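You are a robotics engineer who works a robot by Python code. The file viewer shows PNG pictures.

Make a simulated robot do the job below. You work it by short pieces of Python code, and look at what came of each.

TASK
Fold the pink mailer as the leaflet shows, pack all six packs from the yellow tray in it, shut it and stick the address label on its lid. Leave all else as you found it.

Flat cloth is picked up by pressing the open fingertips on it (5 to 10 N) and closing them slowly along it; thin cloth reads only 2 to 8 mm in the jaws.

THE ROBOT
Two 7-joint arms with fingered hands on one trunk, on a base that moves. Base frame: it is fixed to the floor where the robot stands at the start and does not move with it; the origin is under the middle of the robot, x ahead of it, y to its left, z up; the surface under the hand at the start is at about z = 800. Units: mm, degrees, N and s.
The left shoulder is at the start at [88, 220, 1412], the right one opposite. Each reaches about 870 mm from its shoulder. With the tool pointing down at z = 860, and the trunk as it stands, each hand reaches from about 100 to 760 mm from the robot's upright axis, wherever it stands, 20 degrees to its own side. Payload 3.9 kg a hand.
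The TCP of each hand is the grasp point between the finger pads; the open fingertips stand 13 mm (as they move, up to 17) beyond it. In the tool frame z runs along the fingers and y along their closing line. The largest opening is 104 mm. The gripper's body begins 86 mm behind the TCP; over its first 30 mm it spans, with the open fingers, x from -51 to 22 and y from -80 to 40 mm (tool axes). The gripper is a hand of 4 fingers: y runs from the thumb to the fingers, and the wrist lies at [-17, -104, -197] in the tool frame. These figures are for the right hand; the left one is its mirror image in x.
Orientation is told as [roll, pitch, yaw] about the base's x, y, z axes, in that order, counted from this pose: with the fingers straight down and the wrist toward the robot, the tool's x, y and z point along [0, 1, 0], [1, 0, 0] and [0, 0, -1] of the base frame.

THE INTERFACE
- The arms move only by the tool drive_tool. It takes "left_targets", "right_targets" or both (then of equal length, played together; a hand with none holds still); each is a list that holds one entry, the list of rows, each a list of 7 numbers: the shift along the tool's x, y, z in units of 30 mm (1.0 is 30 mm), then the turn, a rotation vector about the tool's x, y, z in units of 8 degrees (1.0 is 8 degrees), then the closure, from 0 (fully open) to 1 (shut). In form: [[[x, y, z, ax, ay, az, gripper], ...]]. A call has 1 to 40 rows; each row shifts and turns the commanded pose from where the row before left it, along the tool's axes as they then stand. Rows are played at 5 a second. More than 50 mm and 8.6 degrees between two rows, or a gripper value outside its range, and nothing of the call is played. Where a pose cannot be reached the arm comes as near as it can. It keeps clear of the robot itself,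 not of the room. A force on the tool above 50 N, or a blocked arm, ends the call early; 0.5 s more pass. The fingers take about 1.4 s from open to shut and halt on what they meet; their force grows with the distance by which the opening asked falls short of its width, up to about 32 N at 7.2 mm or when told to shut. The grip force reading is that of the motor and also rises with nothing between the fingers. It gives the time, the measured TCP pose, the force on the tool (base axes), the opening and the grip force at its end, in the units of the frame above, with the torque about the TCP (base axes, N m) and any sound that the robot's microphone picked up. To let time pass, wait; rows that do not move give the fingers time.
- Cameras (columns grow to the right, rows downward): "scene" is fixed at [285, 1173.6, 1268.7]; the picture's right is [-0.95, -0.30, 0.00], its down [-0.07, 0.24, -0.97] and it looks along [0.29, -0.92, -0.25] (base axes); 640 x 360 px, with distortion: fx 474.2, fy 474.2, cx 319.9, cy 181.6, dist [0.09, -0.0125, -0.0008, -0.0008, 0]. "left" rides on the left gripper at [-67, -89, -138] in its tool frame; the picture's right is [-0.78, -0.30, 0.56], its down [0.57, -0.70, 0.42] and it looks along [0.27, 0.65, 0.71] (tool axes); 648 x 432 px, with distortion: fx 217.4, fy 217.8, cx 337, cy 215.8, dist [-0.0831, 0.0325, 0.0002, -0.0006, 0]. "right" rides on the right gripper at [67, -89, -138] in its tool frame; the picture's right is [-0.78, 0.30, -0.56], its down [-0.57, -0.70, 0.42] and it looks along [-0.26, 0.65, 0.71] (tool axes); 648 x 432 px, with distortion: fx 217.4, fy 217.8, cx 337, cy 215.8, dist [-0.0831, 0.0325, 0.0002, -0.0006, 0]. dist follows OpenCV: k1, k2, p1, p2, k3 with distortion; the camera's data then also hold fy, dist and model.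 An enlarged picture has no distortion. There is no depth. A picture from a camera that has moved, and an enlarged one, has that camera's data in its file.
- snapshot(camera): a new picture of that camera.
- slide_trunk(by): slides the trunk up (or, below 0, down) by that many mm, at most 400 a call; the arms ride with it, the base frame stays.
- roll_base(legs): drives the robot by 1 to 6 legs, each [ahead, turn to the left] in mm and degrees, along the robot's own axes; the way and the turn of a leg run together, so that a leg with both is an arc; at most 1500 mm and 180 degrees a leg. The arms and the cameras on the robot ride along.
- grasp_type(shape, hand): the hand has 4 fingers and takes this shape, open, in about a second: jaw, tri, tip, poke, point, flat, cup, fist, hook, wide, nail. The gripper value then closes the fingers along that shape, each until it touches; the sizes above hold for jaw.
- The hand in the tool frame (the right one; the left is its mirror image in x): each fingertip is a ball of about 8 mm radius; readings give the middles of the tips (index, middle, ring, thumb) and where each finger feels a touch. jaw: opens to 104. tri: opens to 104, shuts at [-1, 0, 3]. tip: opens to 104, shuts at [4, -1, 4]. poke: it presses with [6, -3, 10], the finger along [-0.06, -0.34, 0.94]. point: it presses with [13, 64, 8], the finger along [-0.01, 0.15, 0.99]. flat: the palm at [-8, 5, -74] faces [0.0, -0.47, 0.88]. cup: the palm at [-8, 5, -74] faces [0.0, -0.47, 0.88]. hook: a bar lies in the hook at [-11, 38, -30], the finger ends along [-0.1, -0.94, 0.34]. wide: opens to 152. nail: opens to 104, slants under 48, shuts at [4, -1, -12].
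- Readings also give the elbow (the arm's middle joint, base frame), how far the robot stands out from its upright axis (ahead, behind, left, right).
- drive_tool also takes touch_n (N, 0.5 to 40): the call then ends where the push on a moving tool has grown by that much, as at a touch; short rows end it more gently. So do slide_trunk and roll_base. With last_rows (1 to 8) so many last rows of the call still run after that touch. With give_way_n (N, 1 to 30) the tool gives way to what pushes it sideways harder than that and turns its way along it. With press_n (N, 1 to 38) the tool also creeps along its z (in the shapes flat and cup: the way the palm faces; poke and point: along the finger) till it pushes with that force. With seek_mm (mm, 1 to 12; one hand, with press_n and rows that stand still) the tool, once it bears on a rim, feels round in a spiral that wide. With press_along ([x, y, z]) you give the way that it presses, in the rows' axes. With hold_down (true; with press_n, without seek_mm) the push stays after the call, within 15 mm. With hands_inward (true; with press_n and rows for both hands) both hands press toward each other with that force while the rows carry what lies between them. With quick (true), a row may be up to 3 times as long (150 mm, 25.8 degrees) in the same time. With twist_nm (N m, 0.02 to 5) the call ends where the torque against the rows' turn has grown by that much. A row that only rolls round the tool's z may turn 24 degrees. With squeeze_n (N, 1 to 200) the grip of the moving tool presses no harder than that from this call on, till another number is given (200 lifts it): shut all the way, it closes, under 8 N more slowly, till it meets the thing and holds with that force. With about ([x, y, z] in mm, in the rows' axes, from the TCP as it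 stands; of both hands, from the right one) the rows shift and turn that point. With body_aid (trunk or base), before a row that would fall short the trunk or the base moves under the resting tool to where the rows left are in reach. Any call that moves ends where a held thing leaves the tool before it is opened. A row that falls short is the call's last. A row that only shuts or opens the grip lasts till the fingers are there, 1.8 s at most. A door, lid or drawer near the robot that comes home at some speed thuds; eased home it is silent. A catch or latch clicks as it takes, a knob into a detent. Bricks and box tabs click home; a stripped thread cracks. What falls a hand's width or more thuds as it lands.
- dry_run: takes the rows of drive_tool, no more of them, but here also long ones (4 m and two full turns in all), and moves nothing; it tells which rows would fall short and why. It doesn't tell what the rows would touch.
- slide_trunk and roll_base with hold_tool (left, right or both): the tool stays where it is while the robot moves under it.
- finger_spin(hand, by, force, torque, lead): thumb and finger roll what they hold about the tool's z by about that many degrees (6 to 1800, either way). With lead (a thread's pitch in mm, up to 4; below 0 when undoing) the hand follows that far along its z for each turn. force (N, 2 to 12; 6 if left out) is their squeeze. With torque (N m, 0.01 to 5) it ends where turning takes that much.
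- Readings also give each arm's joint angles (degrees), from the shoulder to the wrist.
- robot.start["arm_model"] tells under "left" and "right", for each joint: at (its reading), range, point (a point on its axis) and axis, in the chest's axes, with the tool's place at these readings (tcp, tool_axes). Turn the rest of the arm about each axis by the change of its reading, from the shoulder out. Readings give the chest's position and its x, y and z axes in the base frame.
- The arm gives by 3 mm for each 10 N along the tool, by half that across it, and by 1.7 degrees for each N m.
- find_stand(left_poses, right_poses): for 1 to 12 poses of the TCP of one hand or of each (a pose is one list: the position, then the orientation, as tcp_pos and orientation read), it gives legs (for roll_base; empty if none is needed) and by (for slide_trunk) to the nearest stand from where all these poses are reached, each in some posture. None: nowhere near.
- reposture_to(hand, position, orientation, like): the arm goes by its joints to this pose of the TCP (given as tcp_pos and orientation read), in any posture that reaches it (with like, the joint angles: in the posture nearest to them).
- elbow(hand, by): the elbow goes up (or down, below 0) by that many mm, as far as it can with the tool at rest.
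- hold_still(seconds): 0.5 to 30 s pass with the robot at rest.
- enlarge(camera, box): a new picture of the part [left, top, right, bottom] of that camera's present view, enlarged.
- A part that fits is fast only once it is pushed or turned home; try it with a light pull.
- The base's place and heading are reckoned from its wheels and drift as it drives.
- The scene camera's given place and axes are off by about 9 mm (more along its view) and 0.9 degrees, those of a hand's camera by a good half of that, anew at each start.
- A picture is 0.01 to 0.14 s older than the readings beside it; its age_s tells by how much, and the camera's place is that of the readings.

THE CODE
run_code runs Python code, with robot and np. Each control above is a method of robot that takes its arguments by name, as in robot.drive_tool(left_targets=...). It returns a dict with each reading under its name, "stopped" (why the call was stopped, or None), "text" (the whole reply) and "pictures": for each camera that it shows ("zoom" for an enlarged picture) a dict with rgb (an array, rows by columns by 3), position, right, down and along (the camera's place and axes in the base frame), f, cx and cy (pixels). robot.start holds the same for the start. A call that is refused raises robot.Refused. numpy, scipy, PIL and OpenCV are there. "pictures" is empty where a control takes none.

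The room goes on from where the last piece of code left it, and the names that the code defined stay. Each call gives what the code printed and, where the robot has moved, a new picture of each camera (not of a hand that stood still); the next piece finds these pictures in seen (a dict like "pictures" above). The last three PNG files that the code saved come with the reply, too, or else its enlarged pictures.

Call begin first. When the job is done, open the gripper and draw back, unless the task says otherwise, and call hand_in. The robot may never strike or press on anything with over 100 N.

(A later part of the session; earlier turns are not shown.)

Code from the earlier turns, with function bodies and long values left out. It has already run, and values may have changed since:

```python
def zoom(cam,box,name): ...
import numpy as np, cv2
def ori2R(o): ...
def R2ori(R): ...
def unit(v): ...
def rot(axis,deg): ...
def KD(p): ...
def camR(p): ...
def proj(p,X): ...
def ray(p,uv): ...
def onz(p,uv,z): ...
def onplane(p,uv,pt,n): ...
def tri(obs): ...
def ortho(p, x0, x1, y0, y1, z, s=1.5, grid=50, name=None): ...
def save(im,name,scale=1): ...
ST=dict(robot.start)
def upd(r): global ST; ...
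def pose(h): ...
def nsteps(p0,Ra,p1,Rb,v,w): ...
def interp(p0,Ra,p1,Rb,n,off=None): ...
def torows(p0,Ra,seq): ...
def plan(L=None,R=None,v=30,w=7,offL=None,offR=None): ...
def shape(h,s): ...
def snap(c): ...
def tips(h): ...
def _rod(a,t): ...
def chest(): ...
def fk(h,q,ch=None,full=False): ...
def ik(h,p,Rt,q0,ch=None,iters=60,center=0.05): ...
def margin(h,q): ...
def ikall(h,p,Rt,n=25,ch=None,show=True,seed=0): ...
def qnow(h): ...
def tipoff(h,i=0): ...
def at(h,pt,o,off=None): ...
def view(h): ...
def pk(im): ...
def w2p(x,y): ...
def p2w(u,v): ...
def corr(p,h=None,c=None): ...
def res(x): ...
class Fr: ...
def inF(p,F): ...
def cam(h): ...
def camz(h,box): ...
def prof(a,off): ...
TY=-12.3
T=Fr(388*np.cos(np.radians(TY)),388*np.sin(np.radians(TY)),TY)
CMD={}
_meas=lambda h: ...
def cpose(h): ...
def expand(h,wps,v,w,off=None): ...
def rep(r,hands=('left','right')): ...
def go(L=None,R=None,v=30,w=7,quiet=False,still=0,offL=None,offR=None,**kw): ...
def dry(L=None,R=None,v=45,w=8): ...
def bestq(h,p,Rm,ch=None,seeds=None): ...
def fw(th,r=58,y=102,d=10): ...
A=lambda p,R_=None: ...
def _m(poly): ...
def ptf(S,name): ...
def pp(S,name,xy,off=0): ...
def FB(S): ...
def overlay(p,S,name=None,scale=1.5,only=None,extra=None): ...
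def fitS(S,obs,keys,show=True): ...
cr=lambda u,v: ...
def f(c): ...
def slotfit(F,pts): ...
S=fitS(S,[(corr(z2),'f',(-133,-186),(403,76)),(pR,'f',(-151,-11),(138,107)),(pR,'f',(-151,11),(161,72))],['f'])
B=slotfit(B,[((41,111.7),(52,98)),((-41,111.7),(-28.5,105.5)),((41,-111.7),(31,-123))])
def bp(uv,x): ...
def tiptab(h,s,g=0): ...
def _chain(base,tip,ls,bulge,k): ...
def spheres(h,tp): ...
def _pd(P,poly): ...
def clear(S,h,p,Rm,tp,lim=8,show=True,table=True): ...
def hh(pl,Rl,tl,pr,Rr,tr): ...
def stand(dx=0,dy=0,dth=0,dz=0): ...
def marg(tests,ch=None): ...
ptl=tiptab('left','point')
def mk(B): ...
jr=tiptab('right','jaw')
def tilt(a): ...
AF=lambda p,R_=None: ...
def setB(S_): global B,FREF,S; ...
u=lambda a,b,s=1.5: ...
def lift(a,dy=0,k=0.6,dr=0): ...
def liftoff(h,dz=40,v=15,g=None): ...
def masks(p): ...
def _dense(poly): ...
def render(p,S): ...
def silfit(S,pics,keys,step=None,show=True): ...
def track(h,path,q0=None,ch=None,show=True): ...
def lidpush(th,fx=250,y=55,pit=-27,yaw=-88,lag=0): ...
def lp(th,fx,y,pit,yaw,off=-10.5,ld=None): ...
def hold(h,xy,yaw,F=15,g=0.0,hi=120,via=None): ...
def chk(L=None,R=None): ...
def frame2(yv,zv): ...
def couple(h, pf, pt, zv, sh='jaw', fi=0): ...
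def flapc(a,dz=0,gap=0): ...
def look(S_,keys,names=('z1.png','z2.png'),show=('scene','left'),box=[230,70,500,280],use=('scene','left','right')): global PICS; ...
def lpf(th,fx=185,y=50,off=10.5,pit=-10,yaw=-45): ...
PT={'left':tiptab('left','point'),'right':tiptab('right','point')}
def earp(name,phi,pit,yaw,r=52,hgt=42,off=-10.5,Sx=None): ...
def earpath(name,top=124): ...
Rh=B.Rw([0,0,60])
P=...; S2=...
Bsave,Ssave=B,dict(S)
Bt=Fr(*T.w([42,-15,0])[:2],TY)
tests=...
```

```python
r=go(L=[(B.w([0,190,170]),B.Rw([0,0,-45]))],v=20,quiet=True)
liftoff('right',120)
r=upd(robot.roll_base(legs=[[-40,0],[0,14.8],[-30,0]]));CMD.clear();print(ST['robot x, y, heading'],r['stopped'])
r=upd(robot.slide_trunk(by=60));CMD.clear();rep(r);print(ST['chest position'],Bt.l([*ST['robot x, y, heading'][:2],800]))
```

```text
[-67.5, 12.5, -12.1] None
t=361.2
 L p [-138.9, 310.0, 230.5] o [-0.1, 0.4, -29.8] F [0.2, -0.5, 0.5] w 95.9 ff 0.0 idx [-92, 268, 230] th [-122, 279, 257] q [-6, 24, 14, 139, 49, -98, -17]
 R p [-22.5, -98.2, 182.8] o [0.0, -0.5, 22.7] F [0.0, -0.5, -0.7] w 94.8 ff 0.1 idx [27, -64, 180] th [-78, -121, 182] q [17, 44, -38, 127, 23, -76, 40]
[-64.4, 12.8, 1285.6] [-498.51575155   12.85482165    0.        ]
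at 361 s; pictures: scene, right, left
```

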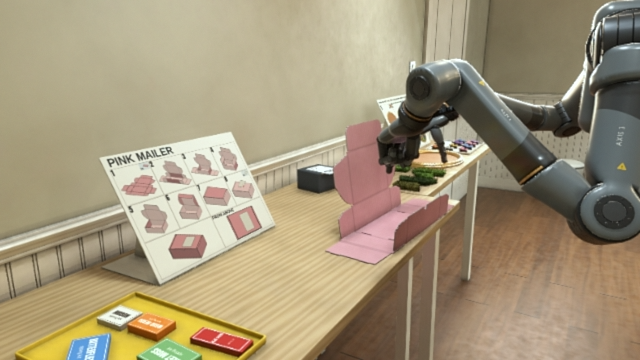

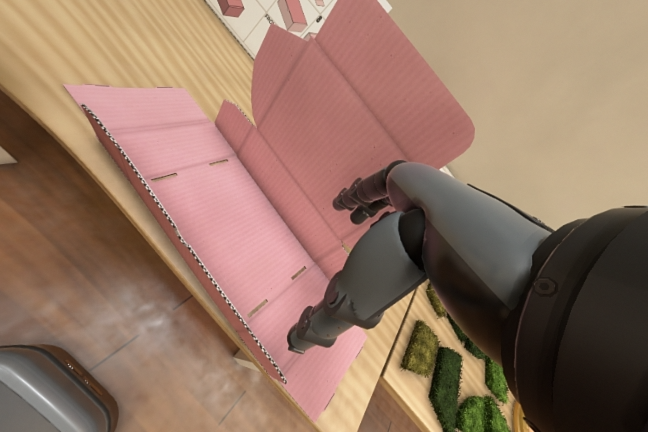

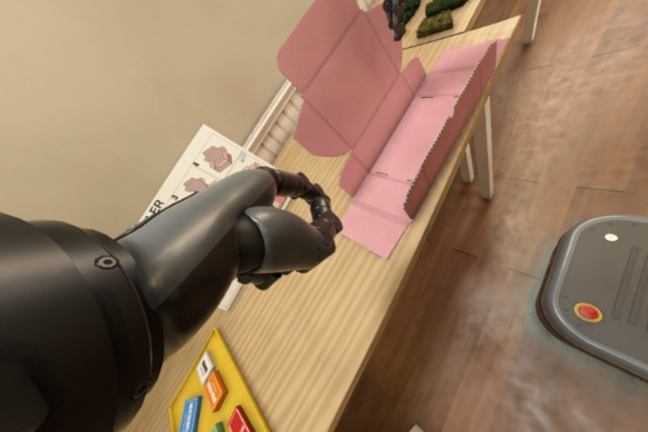

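```python
setB(look(S,['x','y','yaw','b','f'],use=('left','right'),show=('scene',),names=('z1.png',)))
shape('left','jaw')
g=0.45; jl=tiptab('left','jaw',g); jr2=tiptab('right','jaw',g)
def two(F,x,z,y=92):
    return (*at('left',F.w([x,y,z]),F.Rw([0,0,-18]),jl[0]),g),(*at('right',F.w([x,-y,z]),F.Rw([0,0,18]),jr2[0]),g)
W=[two(B,-50,120),two(B,-52,42),two(B,-65,42),two(Bt,-65.5,42),two(Bt,-52,42),two(Bt,-50,115)]
for l,r_ in W[:3]: print(hh(*l[:2],jl,*r_[:2],jr2)); clear(S,'left',*l[:2],jl); clear(S,'right',*r_[:2],jr2)
chk(L=[w[0] for w in W],R=[w[1] for w in W])
r=go(L=[w[0] for w in W[:2]],R=[w[1] for w in W[:2]],v=20,quiet=True)
r=go(L=[w[0] for w in W[2:4]],R=[w[1] for w in W[2:4]],v=4,w=2,still=2)
r=go(L=[w[0] for w in W[4:]],R=[w[1] for w in W[4:]],v=12,still=2,quiet=True)
setB(look(dict(S,x=Bt.o[0],y=Bt.o[1],yaw=Bt.yaw),['x','y','yaw','b','f'],use=('left','right'),show=('scene','left'),names=('z1.png','z2.png')));print(T.l(B.o))
```

```text
{'x': 462.9, 'y': -121.9, 'yaw': -16.9, 'b': 82.4, 'f': 87.9}
(110, 'cam', 'cam')
    {}
    {}
(110, 'cam', 'cam')
    {}
    {}
(110, 'cam', 'cam')
    {'f': (2, 'idxT')}
    {'f': (2, 'idxT')}
t=375.3
 L p [-155.5, 105.3, 47.7] o [0.1, -0.1, -13.5] F [-0.9, 0.6, -0.3] w 56.6 ff 0.1 idx [-123, 87, 43] th [-191, 114, 45] q [-21, 13, -35, 124, -9, -63, 14]
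 R p [-136.5, -118.5, 43.9] o [-0.3, 0.0, 22.6] F [0.2, 0.4, 0.2] w 57.4 ff 0.0 idx [-107, -96, 40] th [-171, -133, 41] q [-6, 46, -48, 126, -2, -57, 46]
  !! left off by 2.8 mm 0.2 deg [-1.5 -0.7  2.2]
{'x': 422.6, 'y': -109.0, 'yaw': -12.4, 'b': 82.9, 'f': 89.2}
[ 48.16424915 -16.50526957   0.        ]
at 378 s; pictures: scene, right, left, z1.png, z2.png
```

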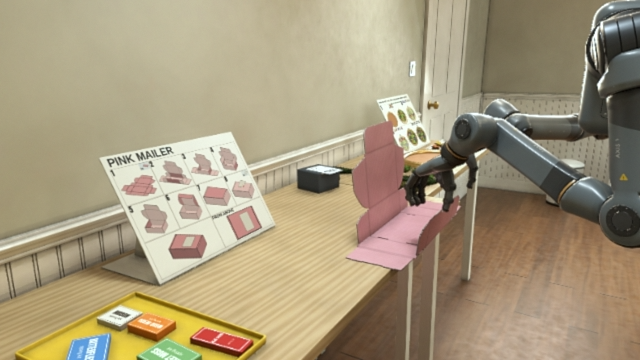

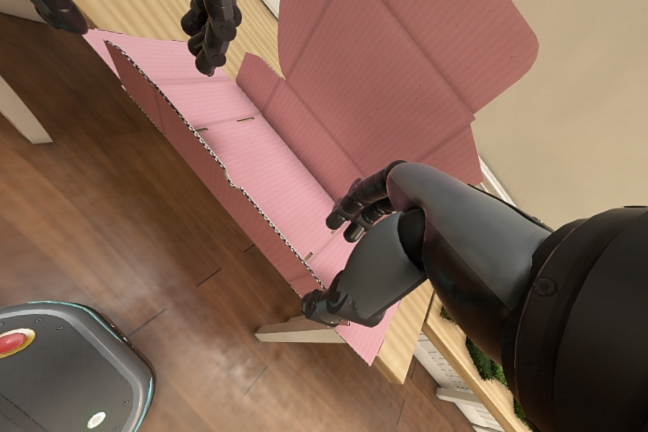

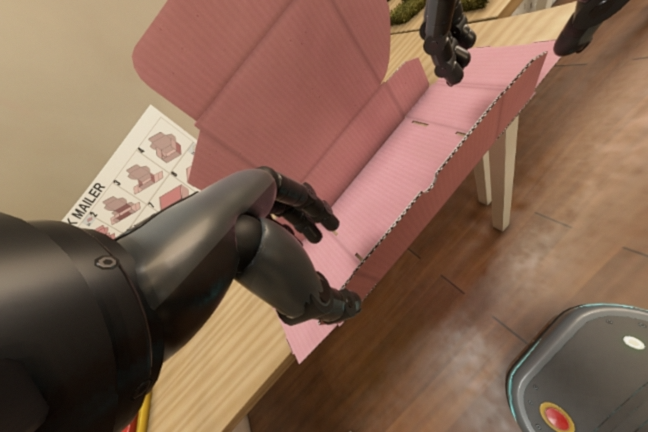

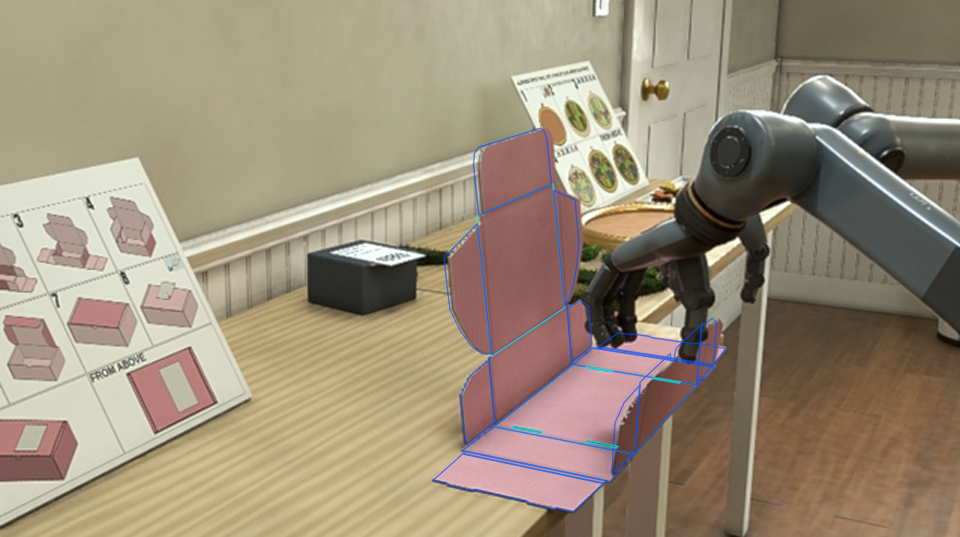

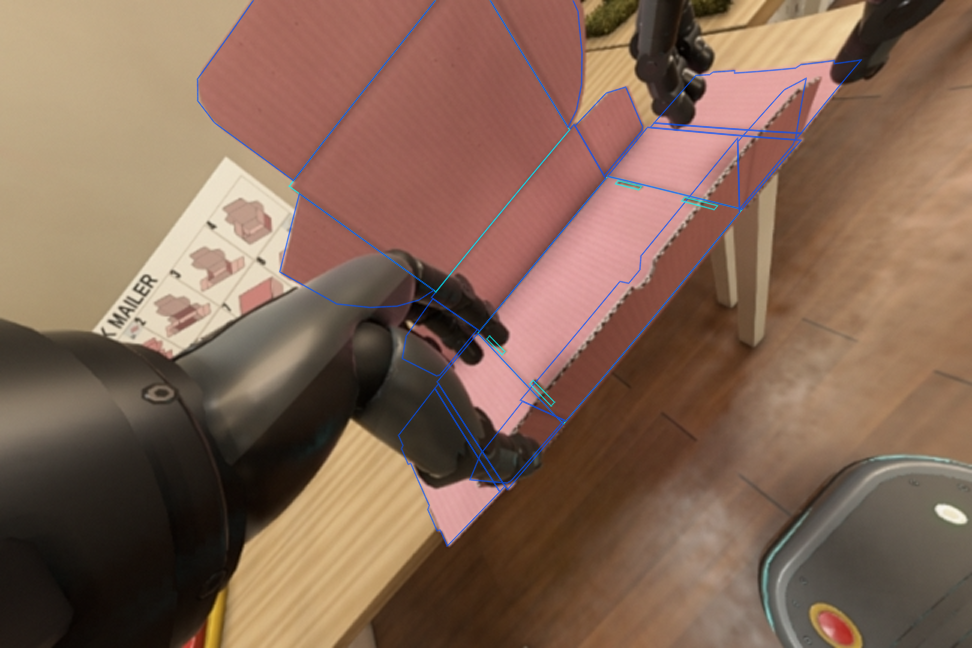

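```python
setB(fitS(S,[(PICS['left'],'f',(-151,11),u(632,285)),(PICS['left'],'f',(-151,-11),u(652,260))],['f']))
def earpath(name,top=124):
    if name[1]=='F':
        f0=S['f']; Sf=lambda a:dict(S,f=(max(f0,91) if 10<a<95 else max(f0,87) if a>=95 else f0))
        return [earp(name,0,5,-55,off=-30,hgt=105),earp(name,0,5,-55,off=-28,hgt=48)]+[earp(name,a,p,y,hgt=48,Sx=Sf(a)) for a,p,y in((0,5,-55),(20,5,-55),(40,3,-55),(60,0,-55),(80,-3,-58),(100,-5,-62),(112,-5,-65),(top,-5,-68))]
    b0=S['b']; Sb=lambda a:dict(S,b=(max(b0,88) if a>10 else b0))
    return [earp(name,0,-12,-72,r=115,off=-10,hgt=85),earp(name,0,-17,-78,r=62,off=-24)]+[earp(name,a,p,y,r=rr,Sx=Sb(a)) for a,p,y,rr in((0,-17,-78,61),(20,-17,-78,59),(40,-17,-76,56),(60,-15,-74,53),(80,-12,-70,52),(100,-10,-66,52),(112,-10,-64,52),(top,-10,-62,52))]
r=go(L=[(B.w([-70,230,125]),B.Rw([0,0,-45]))],v=20,quiet=True); shape('left','point')
hold('right',(5,-42),60,F=16,g=0.2,hi=118)
P=earpath('eFL',top=123)
for p,Rm,S2 in P: print(clear(S2,'left',p,Rm,ptl,lim=4,show=False),end='')
chk(L=[x[:2] for x in P]); r=go(L=[x[:2] for x in P[:2]],v=15,quiet=True)
r=go(L=[x[:2] for x in P[2:6]],v=6,w=3,still=2)
r=go(L=[x[:2] for x in P[6:]],v=6,w=3,still=4)
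look(P[-1][2],None,show=('right',),names=('z1.png',))
r=go(L=[earp('eFL',a,-5,-62,hgt=48)[:2] for a in(100,70)],v=6,still=3,quiet=True)
look(dict(S,eFL=88,f=88),None,show=('right',),names=('z2.png',));
```

```text
{'f': 82.3} res mm [1.8 0.6]
t=387.2
 R p [4.1, -40.0, 15.1] o [-0.5, -1.1, 60.1] F [-1.7, -2.5, 17.2] w 82.0 ff 0.1 idx [20, 8, 11] th [-20, -84, 11] q [26, 41, -56, 101, 48, -43, -6]
  * right_touch: [-, [-9.4, 50.5, 12.8], -, [4.5, -57.9, 11.0]]
  !! right off by 2.7 mm 0.6 deg [-0.1  2.4 -1.2]
{}{}{'eFL': (-5, 'idx2')}{'eFL': (-3, 'idx2')}{'eFL': (-3, 'idx2')}{'eFL': (-2, 'idx2')}{'eFL': (-1, 'idx2')}{'eFL': (0, 'idx2')}{'eFL': (0, 'idx2')}{'eFL': (0, 'idx2')}t=394.3
 L p [-63.5, 211.9, 48.3] o [0.1, -0.2, -54.9] F [-4.6, 5.0, 1.5] w 0.1 ff 0.1 idx [-38, 152, 49] th [-62, 176, 74] q [-9, 31, -15, 119, 47, -68, -33]
  * left_touch: [[-8.8, 71.2, 4.8], -, -, -]
  * right_touch: [-, [-8.4, 48.6, 12.1], -, [1.6, -57.1, 11.5]]
  !! left off by 4.3 mm 0.2 deg [-2.2  3.6  0.3]
t=396.6 STOP: stopped in row 10 (right hand): the held thing left the tool; the commanded pose is now the measured one
 L p [-44.2, 170.2, 47.1] o [0.3, -5.4, -64.8] F [-2.9, -0.4, 1.6] w 0.1 ff 0.0 idx [-27, 100, 59] th [-50, 137, 75] q [-3, 30, -18, 114, 56, -66, -43]
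  * left_touch: [[-9.6, 79.0, 0.7], -, -, -]
  * right_touch: [-, [-8.8, 51.5, 12.2], -, [1.5, -58.2, 9.4]]
  !! left off by 13.0 mm 3.2 deg [-3.2 12.6  1.4]
at 399 s; pictures: scene, right, left, z1.png, z2.png
```

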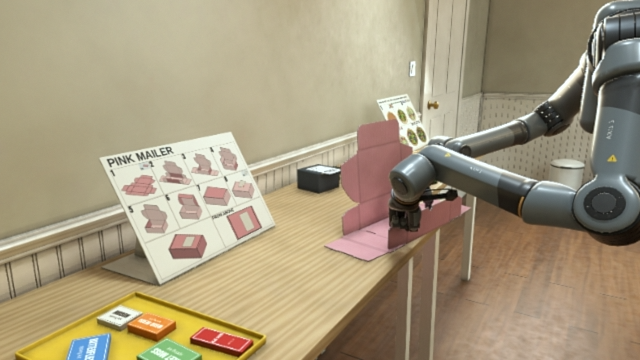

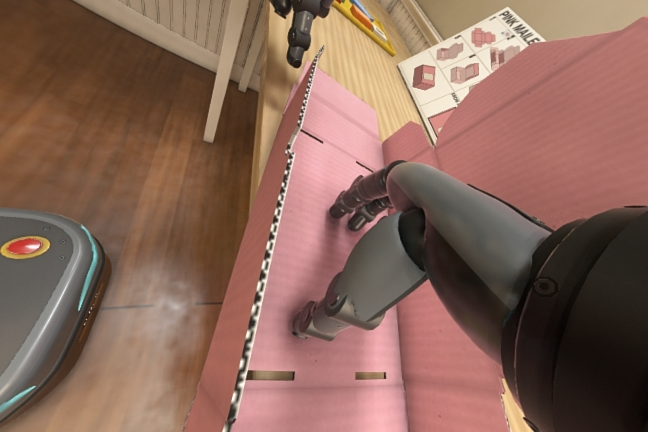

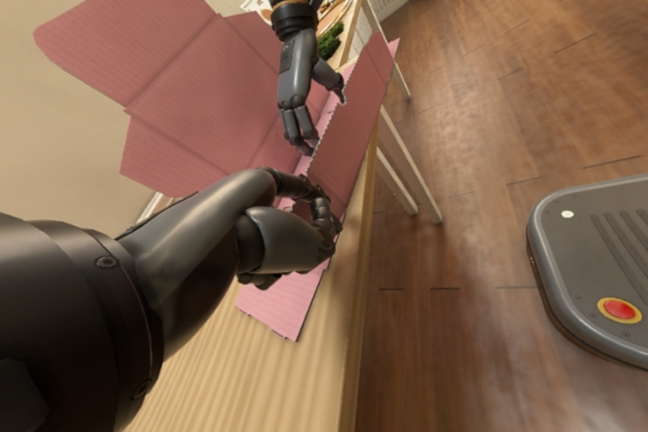

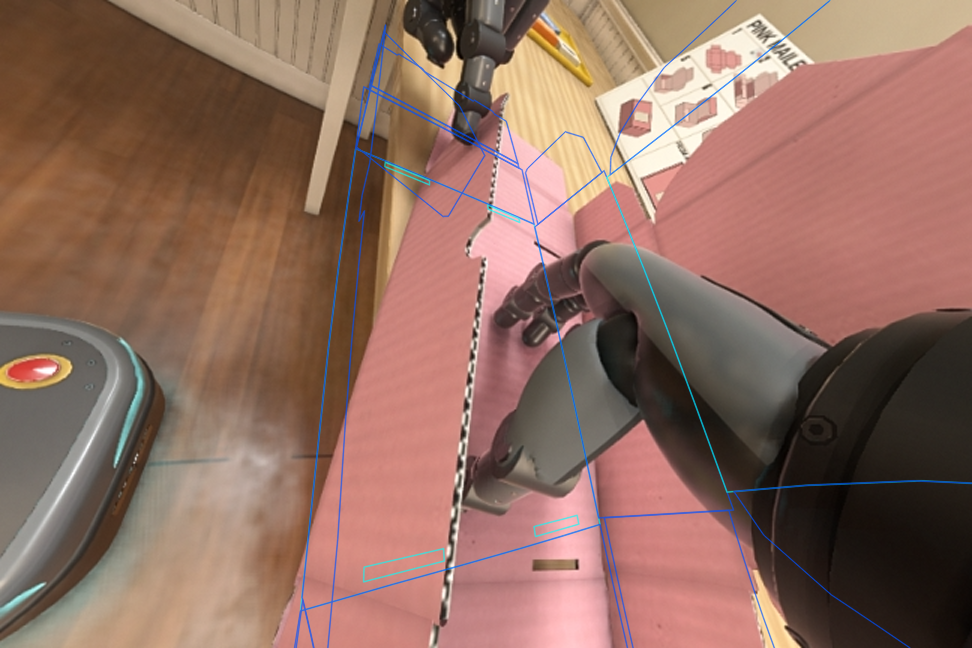

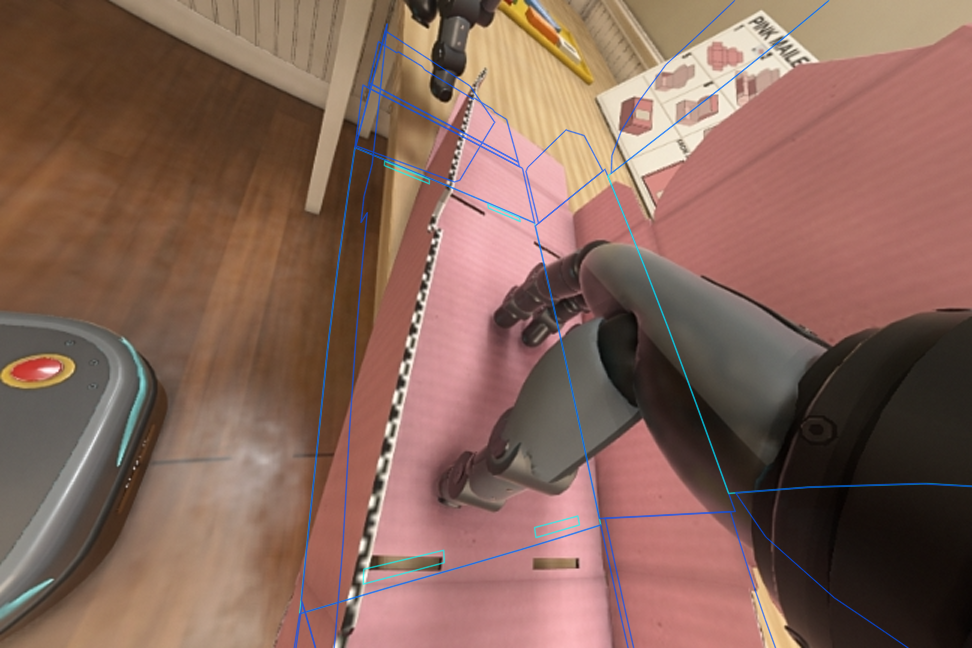

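```python
r=go(L=[(B.w([-120,250,70]),None),(B.w([-90,260,130]),B.Rw([0,0,-55]))],v=12,still=2)
S2=look(dict(S,yaw=S['yaw']-13,x=S['x']+8,y=S['y']-8,f=100),['x','y','yaw'],use=('left','right'),show=())
S2=look(S2,['x','y','yaw','f','eFL','b'],use=('left','right','scene'),show=('left','right','scene'),names=('z1.png','z2.png','z3.png'))
```

```text
t=401.8
 L p [-90.9, 261.8, 130.8] o [0.0, 0.0, -54.7] F [0.6, -0.2, 0.4] w 0.1 ff 0.0 idx [-65, 203, 130] th [-89, 226, 156] q [-14, 40, -2, 132, 59, -75, -30]
  * right_touch: [-, [-9.3, 51.0, 12.3], -, [3.4, -58.6, 11.6]]
{'x': 441.6, 'y': -123.4, 'yaw': -24.5}
{'x': 441.4, 'y': -126.2, 'yaw': -24.9, 'f': 90.6, 'eFL': 8.7, 'b': 85.7}
at 402 s; pictures: scene, left, z1.png, z2.png, z3.png
```

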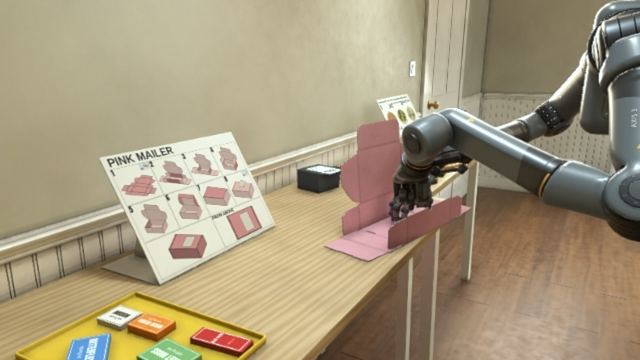

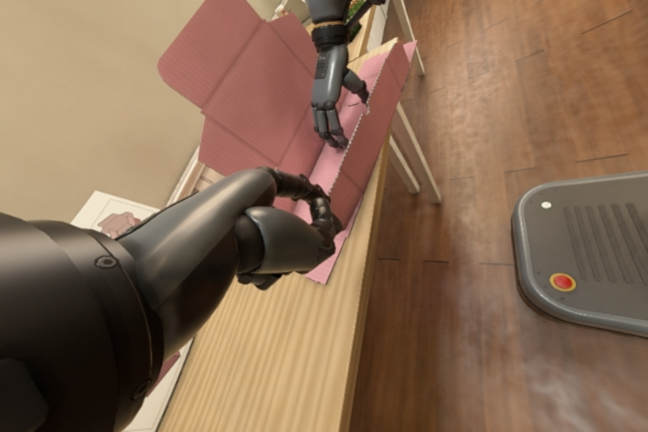

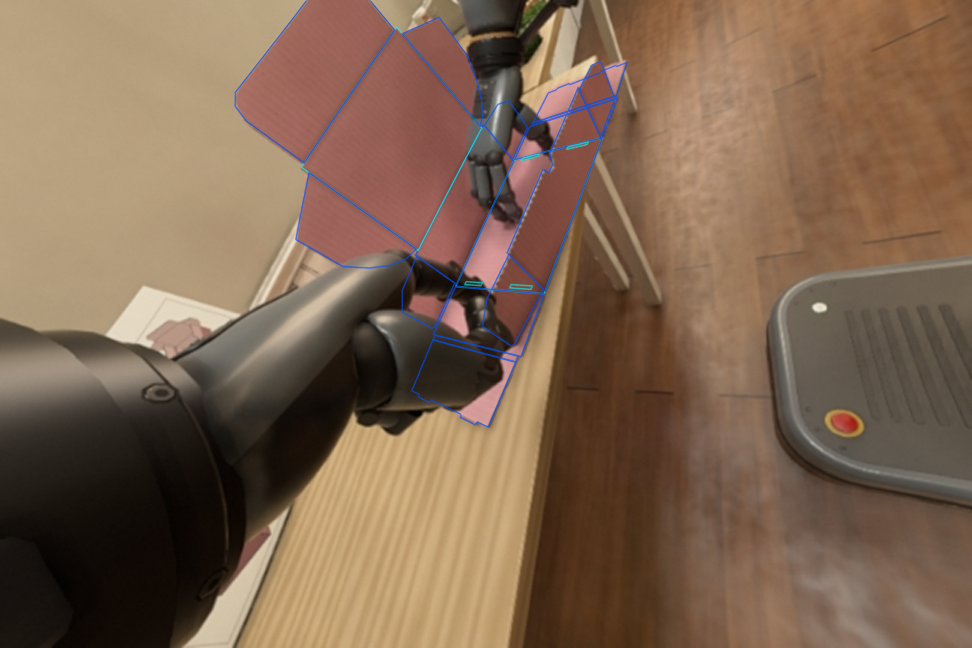

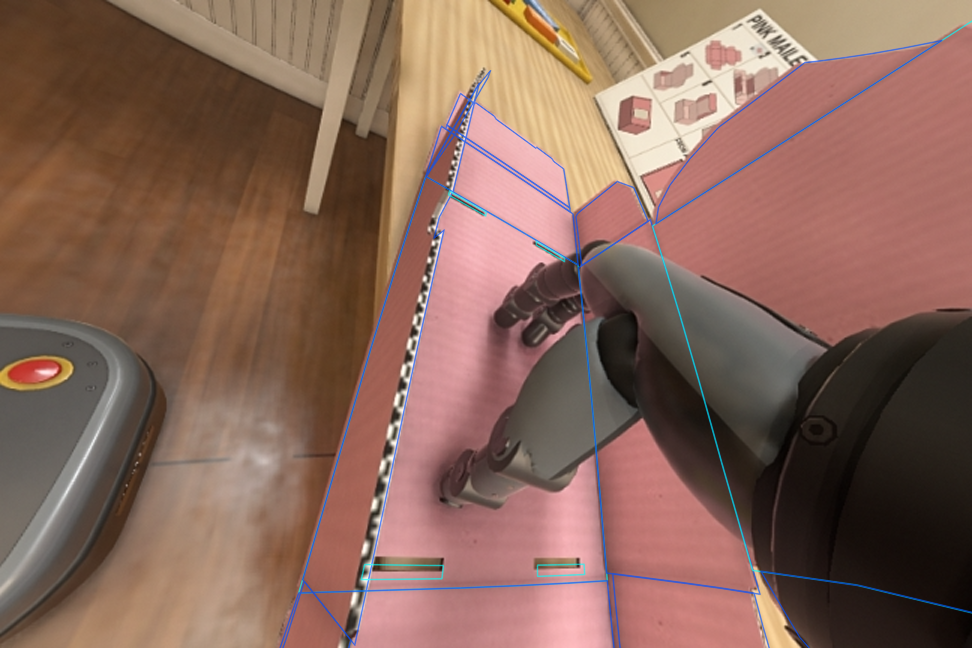

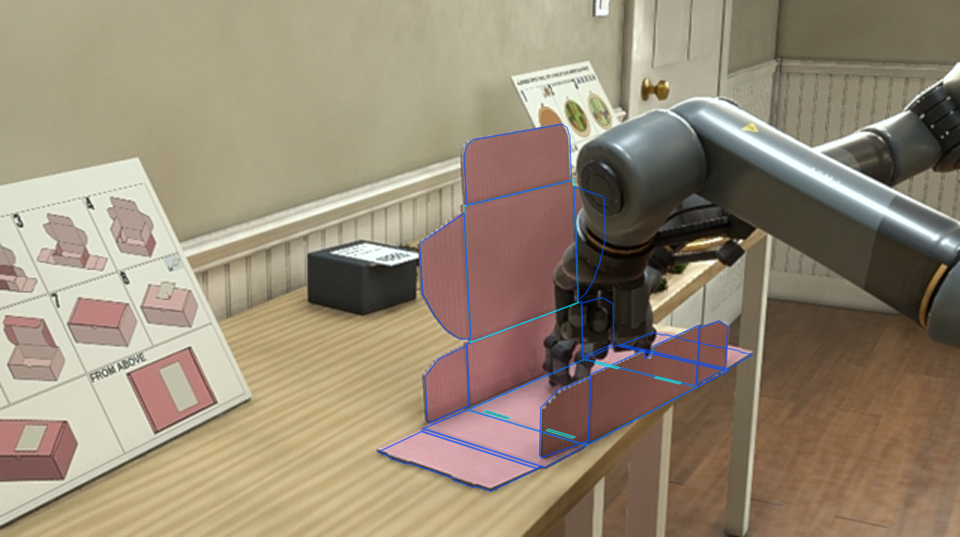

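```python
setB(dict(S2,eFL=6))
def earpath(name,top=124):
    k=dict(r=61,hgt=14)
    if name[1]=='F':
        return [earp(name,0,-10,-40,off=-30,hgt=105,r=61),earp(name,0,-15,-38,off=-24,**k)]+[earp(name,a,-15,y,**k) for a,y in((0,-38),(15,-40),(30,-45),(45,-52),(60,-60),(80,-70),(100,-80),(112,-85),(top,-88))]
    return [earp(name,0,-15,-85,r=125,off=-24,hgt=70),earp(name,0,-22,-92,off=-24,r=63,hgt=14)]+[earp(name,a,p,y,r=rr,hgt=14) for a,p,y,rr in((0,-22,-92,63),(15,-22,-92,63),(30,-22,-90,62),(45,-20,-88,61),(60,-18,-85,61),(80,-15,-78,61),(100,-15,-70,61),(112,-15,-65,61),(top,-15,-60,61))]
jl0=tiptab('left','jaw'); ptr=PT['right']
for nme in('eFR','eBR'):
    P=earpath(nme); print(nme)
    for p,Rm,S2 in P: print(np.round(B.l(p+Rm@ptr[0])),hh(B.w([3,42,14]),B.Rw([0,0,-62]),jl0,p,Rm,ptr),end=''); clear(S2,'right',p,Rm,ptr,lim=4)
    track('right',P[:2]+P[4::3]);
clear(dict(S,b=90),'left',B.w([3,42,15]),B.Rw([0,0,-62]),jl0,lim=12);track('left',[(B.w([3,42,15]),B.Rw([0,0,-62]))]);
```

```text
eFR
[-105. -175.  107.] (192, 'idx1', 'idxT')    {}
[-100. -175.   16.] (181, 'idx2', 'idxT')    {}
[ -86. -175.   16.] (173, 'idx2', 'idxT')    {'eFR': (0, 'idxT')}
[ -70. -176.   15.] (165, 'idx2', 'idxT')    {'eFR': (0, 'idxT'), 'sR': (4, 'idxT')}
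[ -54. -172.   15.] (155, 'idx2', 'idxT')    {'eFR': (1, 'idxT'), 'sR': (4, 'idxT')}
[ -40. -165.   15.] (142, 'idx2', 'idxT')    {'eFR': (0, 'idxT'), 'sR': (4, 'idxT')}
[ -28. -154.   15.] (128, 'idx2', 'idxT')    {'eFR': (0, 'idxT'), 'sR': (4, 'idxT')}
[ -18. -135.   15.] (107, 'idx2', 'idxT')    {'eFR': (0, 'idxT'), 'sR': (3, 'idxT')}
[ -14. -114.   15.] (86, 'idx2', 'idxT')    {'base': (3, 'idxT'), 'eFR': (0, 'idxT'), 'sR': (4, 'idxT')}
[ -15. -101.   15.] (74, 'idx2', 'idxT')    {'base': (3, 'idxT'), 'eFR': (0, 'idxT')}
[-19. -89.  15.] (65, 'idx2', 'idxT')    {'base': (3, 'idxT'), 'eFR': (0, 'idxT')}
  q [-40  66 -23 139  -2 -26  40] marg 4 err 0 0 elbow [-465. -560.  390.]
  q [-36  48 -30 118 -17 -12  41] marg 26 err 0 0 elbow [-499. -511.  317.]
  q [-21  59 -37 112  -9  -8  45] marg 32 err 0 0 elbow [-417. -536.  330.]
  q [ 22  71 -75  96  -1  14  48] marg 47 err 0 0 elbow [-261. -523.  383.]
  q [ 41  63 -90  82 -11  30  56] marg 57 err 0 0 elbow [-199. -476.  383.]
eBR
[ 105. -239.   70.] (222, 'mid1', 'idxT')    {}
[ 101. -177.   14.] (160, 'mid2', 'idxT')    {}
[  88. -177.   15.] (156, 'mid2', 'idxT')    {'eBR': (-2, 'idx1')}
[  71. -178.   16.] (151, 'idx2', 'idxT')    {'eBR': (0, 'idx2')}
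[  55. -173.   17.] (142, 'idx2', 'idxT')    {'eBR': (1, 'idxT')}
[  41. -165.   18.] (132, 'idx2', 'idxT')    {'eBR': (0, 'idxT')}
[  30. -154.   19.] (120, 'idx2', 'idxT')    {'eBR': (0, 'idxT')}
[  19. -135.   20.] (101, 'idx2', 'idxT')    {'eBR': (0, 'idxT')}
[  15. -114.   20.] (80, 'idx2', 'idxT')    {'eBR': (1, 'idxT')}
[  17. -101.   20.] (67, 'idx2', 'idxT')    {'eBR': (0, 'idxT')}
[ 21. -89.  20.] (54, 'idx2', 'idxT')    {'eBR': (0, 'idxT')}
  q [ 27  51 -24  61 110 -71 -87] marg 43 err 0 0 elbow [-216. -457.  334.]
  q [  46   28   -8   17   92  -84 -112] marg 15 err 7 0 elbow [-148. -334.  338.]
  q [ 155   13   -7    2   94  -86 -172] marg 0 err 1111 155 elbow [-330. -156.  779.]
  q [ 170  -15  -13    2   90 -113 -172] marg 0 err 955 175 elbow [-439.  -57.  710.]
  q [ 170  -23    4    2  110 -115 -172] marg 0 err 936 155 elbow [-447.  -39.  684.]
    {'base': (-1, 'midT'), 'b': (4, 'ring2'), 'lid': (11, 'ring0'), 'TABLE': (2, 'midT')}
  q [ 28  23 -43  86  56 -59 -35] marg 46 err 0 0 elbow [-360.  261.  256.]
at 402 s; pictures: none, as the robot has not moved
```

```python
liftoff('right',110)
r=go(R=[(B.w([-60,-200,130]),B.Rw([0,-5,40]))],v=22,quiet=True); shape('right','point')
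shape('left','jaw')
hold('left',(0,42),-62,F=22,g=0.0,hi=120)
setB(look(S,['x','y','yaw'],use=('left','right'),show=()))
P=earpath('eFR'); P[0]=earp('eFR',0,-12,-50,off=-26,hgt=85,r=80)
chk(R=[x[:2] for x in P]); r=go(R=[x[:2] for x in P[:2]],v=15,still=1)
for x in P[2:6]:
    r=go(R=[x[:2]],v=4,w=3,still=2)
    if np.linalg.norm(r['right_ft_force'])>5.5: break
look(x[2],None,show=('left','right'));
```

```text
t=416.7
 L p [2.2, 44.8, 12.7] o [0.7, -2.1, -61.4] F [-4.3, 5.0, 22.3] w 93.8 ff 0.1 idx [20, -13, 11] th [-27, 97, 11] q [23, 19, -37, 86, 53, -61, -40]
  * left_touch: [-, [8.3, 63.5, 12.6], -, [-3.8, -66.2, 8.2]]
  !! left off by 1.7 mm 1.8 deg [ 1.3  1.  -0.5]
{'x': 440.6, 'y': -124.5, 'yaw': -24.4}
t=423.1
 R p [-138.0, -222.1, -1.7] o [-0.2, -15.2, 38.5] F [0.1, -0.4, 0.4] w 0.0 ff 0.1 idx [-99, -175, 14] th [-132, -194, 31] q [-38, 42, -26, 121, 5, -16, 14]
  * left_touch: [-, [8.4, 63.2, 12.9], -, [-3.3, -64.6, 8.0]]
t=424.4
 R p [-124.6, -223.4, -1.3] o [-0.1, -15.2, 38.5] F [0.3, 0.3, 0.7] w 0.0 ff 0.1 idx [-86, -176, 14] th [-119, -195, 31] q [-35, 43, -26, 120, 6, -17, 14]
  * left_touch: [-, [9.1, 62.4, 12.2], -, [-2.9, -62.9, 7.5]]
t=426.3
 R p [-107.2, -225.6, -1.5] o [-0.3, -15.2, 40.1] F [-0.8, -0.0, -0.7] w 0.0 ff 0.0 idx [-70, -177, 14] th [-102, -197, 31] q [-31, 46, -27, 119, 10, -16, 15]
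  * left_touch: [-, [9.6, 62.6, 12.4], -, [-3.5, -64.0, 8.2]]
  * right_touch: [[9.1, 69.1, 6.8], -, -, -]
t=428.1
 R p [-87.2, -224.6, -1.2] o [-0.2, -15.1, 45.3] F [-0.3, 0.6, -0.6] w 96.0 ff 0.1 idx [-54, -172, 16] th [-85, -196, 31] q [-24, 54, -32, 116, 17, -13, 15]
  * left_touch: [-, [8.6, 63.5, 12.0], -, [-3.3, -64.7, 7.6]]
  * right_touch: [[9.4, 69.9, 6.1], -, -, -]
t=430.0
 R p [-65.7, -221.5, -0.2] o [-0.1, -15.1, 52.0] F [-0.6, 0.2, -0.1] w 96.0 ff 0.0 idx [-39, -165, 16] th [-67, -193, 32] q [-12, 64, -41, 113, 25, -8, 14]
  * left_touch: [-, [9.4, 62.4, 12.2], -, [-4.1, -63.8, 7.8]]
  * right_touch: [[8.8, 69.9, 4.6], -, -, -]
  !! right off by 2.9 mm 0.1 deg [ 1.9 -1.1  1.8]
at 430 s; pictures: scene, right, left, z1.png, z2.png
```

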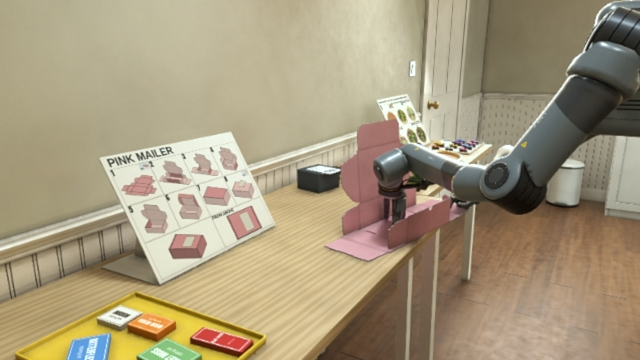

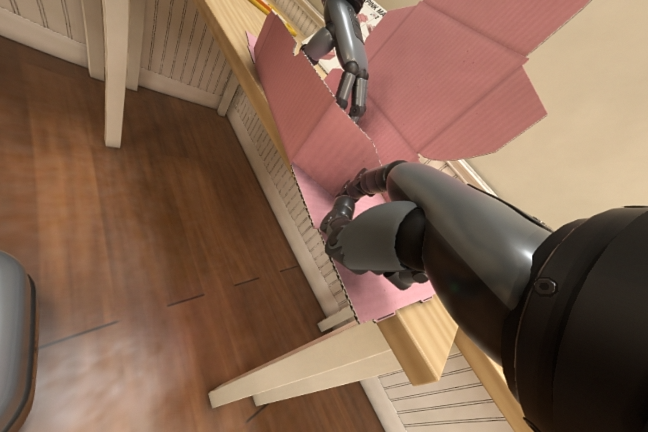

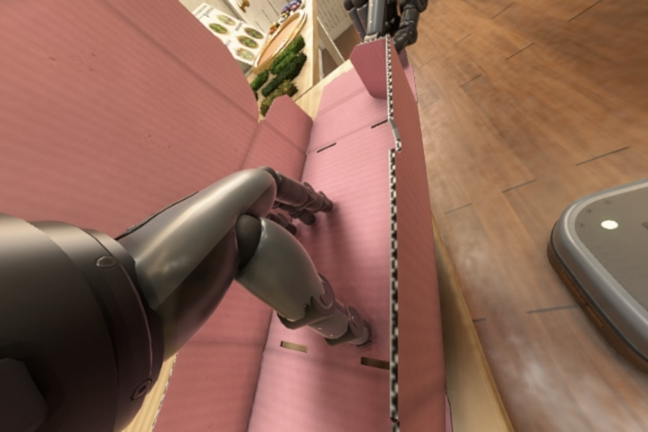

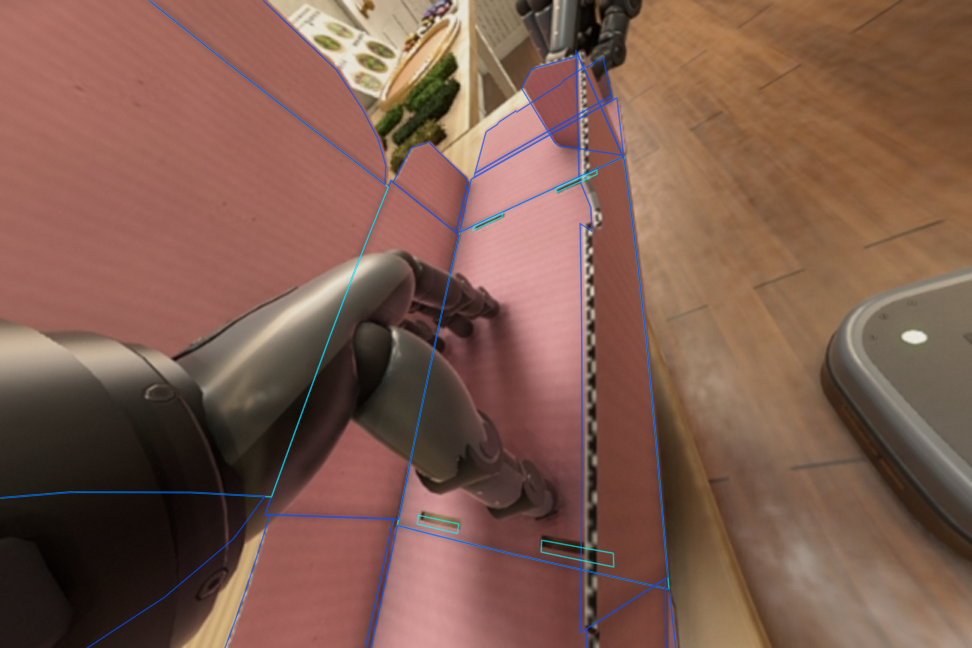

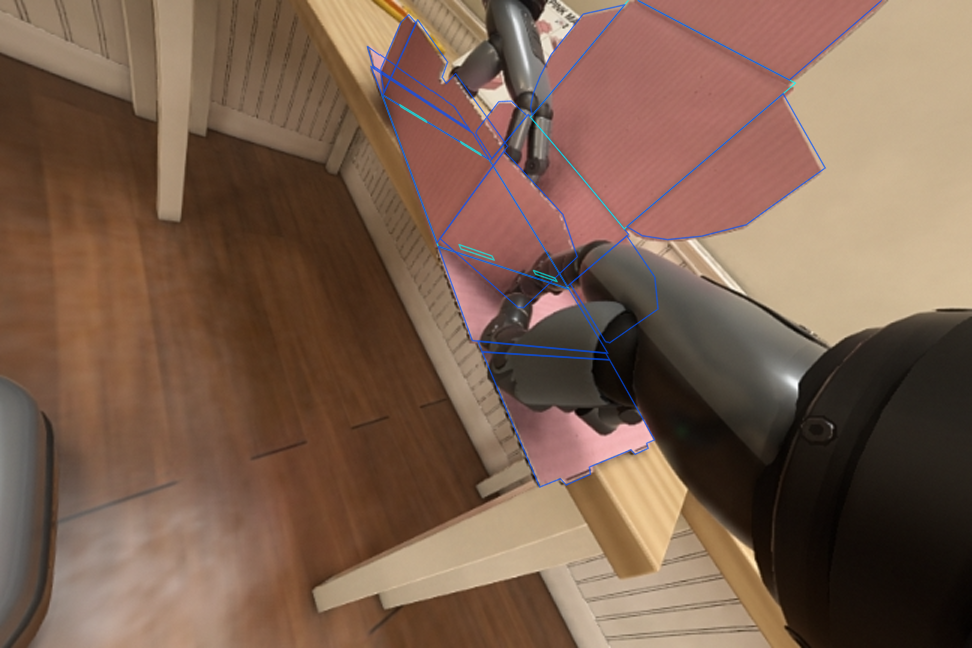

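```python
r=go(R=[x[:2] for x in P[6:]],v=5,w=3,still=4)
look(P[-1][2],None,show=('left',),names=('z1.png',))
r=go(R=[earp('eFR',a,-15,y,r=61,hgt=16)[:2] for a,y in((105,-82),(85,-75),(65,-70))],v=6,still=3,quiet=True)
look(dict(S,eFR=88),None,show=('left',),names=('z2.png',)); zl=camz('left',[270,20,430,170]); overlay(zl,dict(S,eFR=88),'z3.png');
```

```text
t=439.1
 R p [-6.8, -149.6, -1.8] o [-0.4, -14.9, 88.3] F [0.4, 0.4, 0.2] w 96.0 ff 0.1 idx [-19, -88, 14] th [-24, -127, 31] q [58, 62, -114, 87, 21, 28, 34]
  * left_touch: [-, [9.9, 62.7, 13.3], -, [-3.3, -63.8, 8.5]]
  * right_touch: [[17.5, 68.9, 5.2], -, -, -]
at 444 s; pictures: scene, right, z1.png, z2.png, z3.png
```

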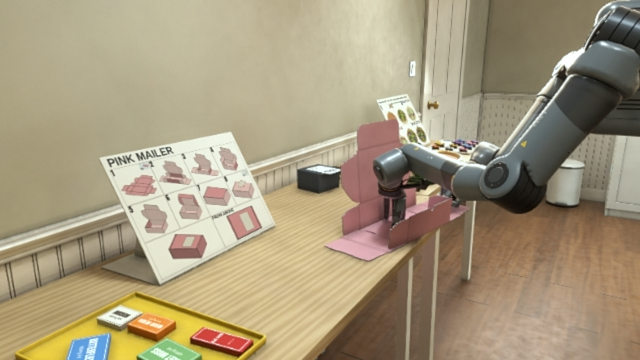

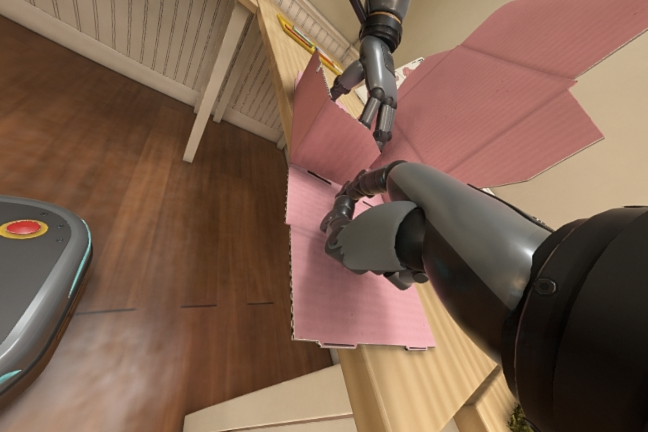

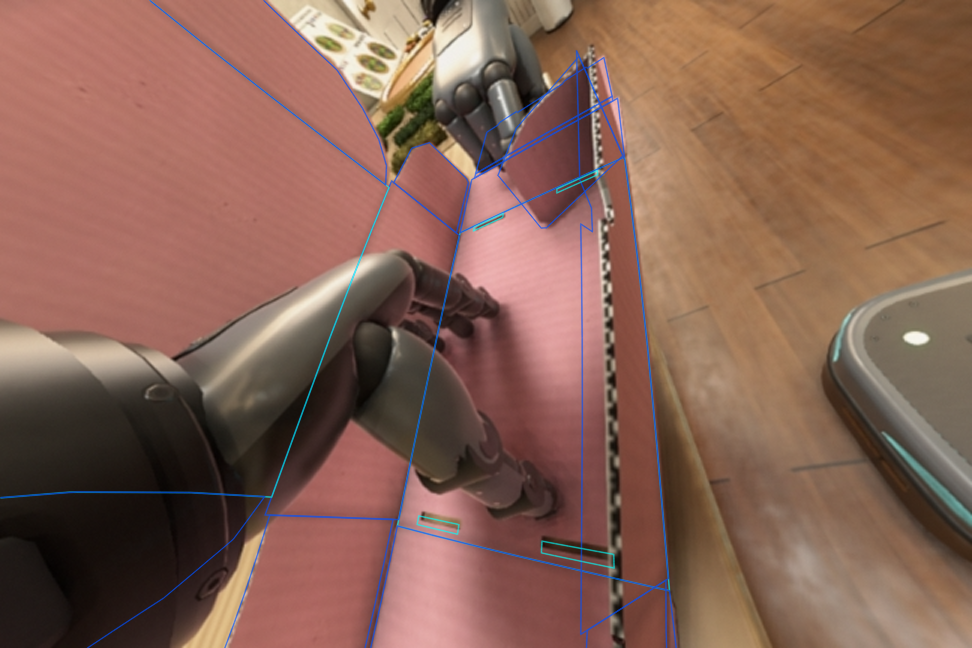

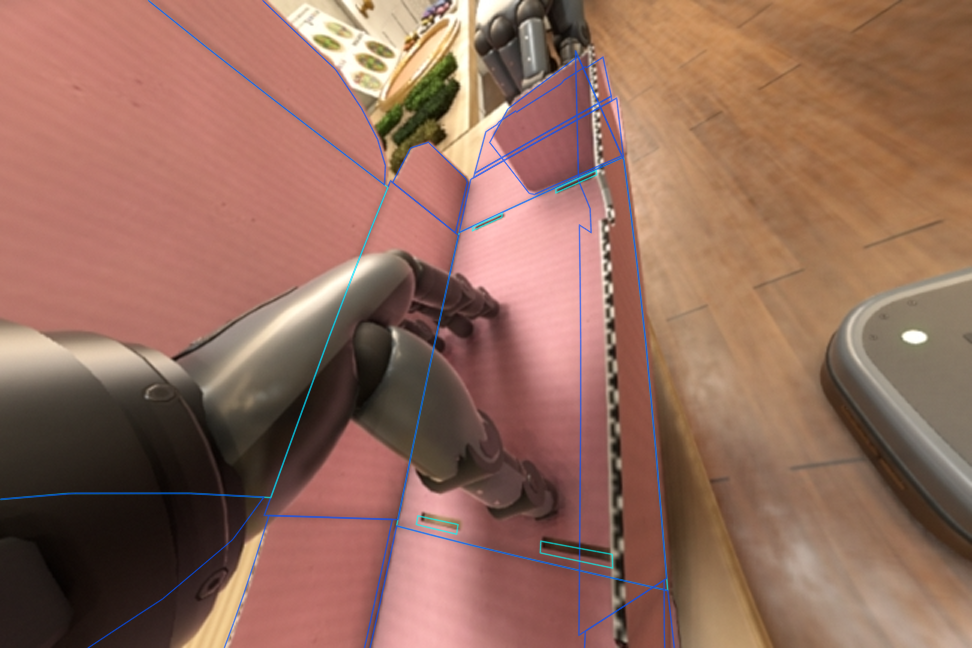

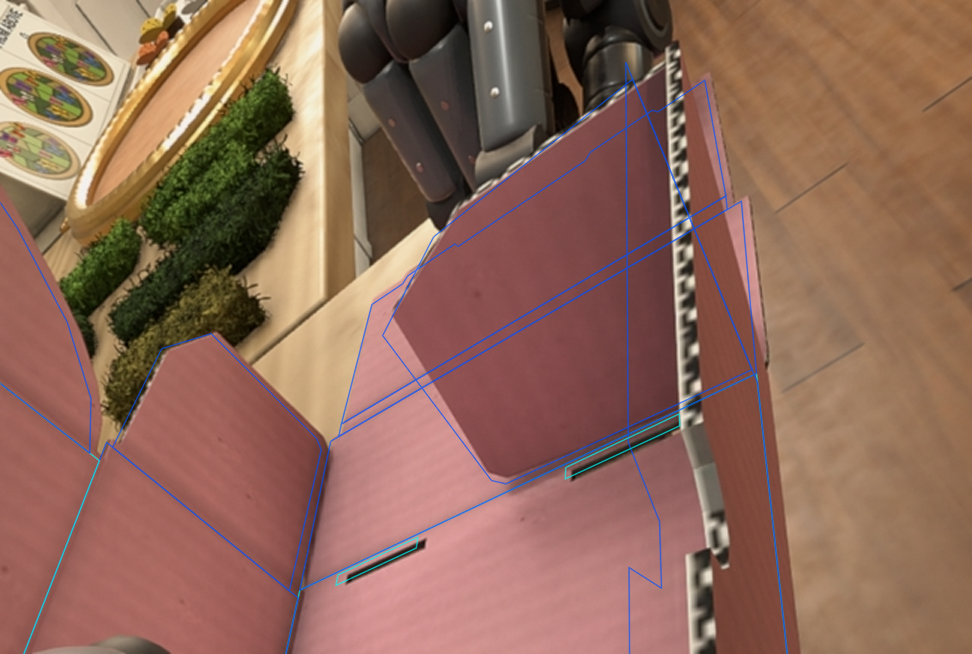

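```python
S.update(eFR=91,f=83.5)
r=go(R=[at('right',B.w([0,-215,60]),B.Rw([0,-15,72]),ptr[0])],v=15,quiet=True)
def earpathB(name,top=123,y0=-86,p0=-20,roll=0):
    return [earp(name,0,-15,-80,r=118,off=-22,hgt=50),earp(name,0,p0,y0,off=-22,r=66,hgt=14)]+[earp(name,a,p,y,r=rr,hgt=14) for a,p,y,rr in((0,p0,y0,66),(15,p0,y0,65),(30,p0,y0,63),(45,-20,-86,61),(60,-18,-83,61),(80,-15,-78,61),(100,-15,-70,61),(112,-15,-65,61),(top,-15,-60,61))]
P=earpathB('eBR')
for p,Rm,S2 in P[:6]: clear(S2,'right',p,Rm,ptr,lim=4)
dry(R=[x[:2] for x in P]);
```

```text
{}
    {}
    {'eBR': (-2, 'idx1')}
    {'eBR': (-1, 'idx2')}
    {'eBR': (1, 'idxT')}
    {'eBR': (1, 'idxT')}
every row is in reach
at 448 s; pictures: scene, right
```

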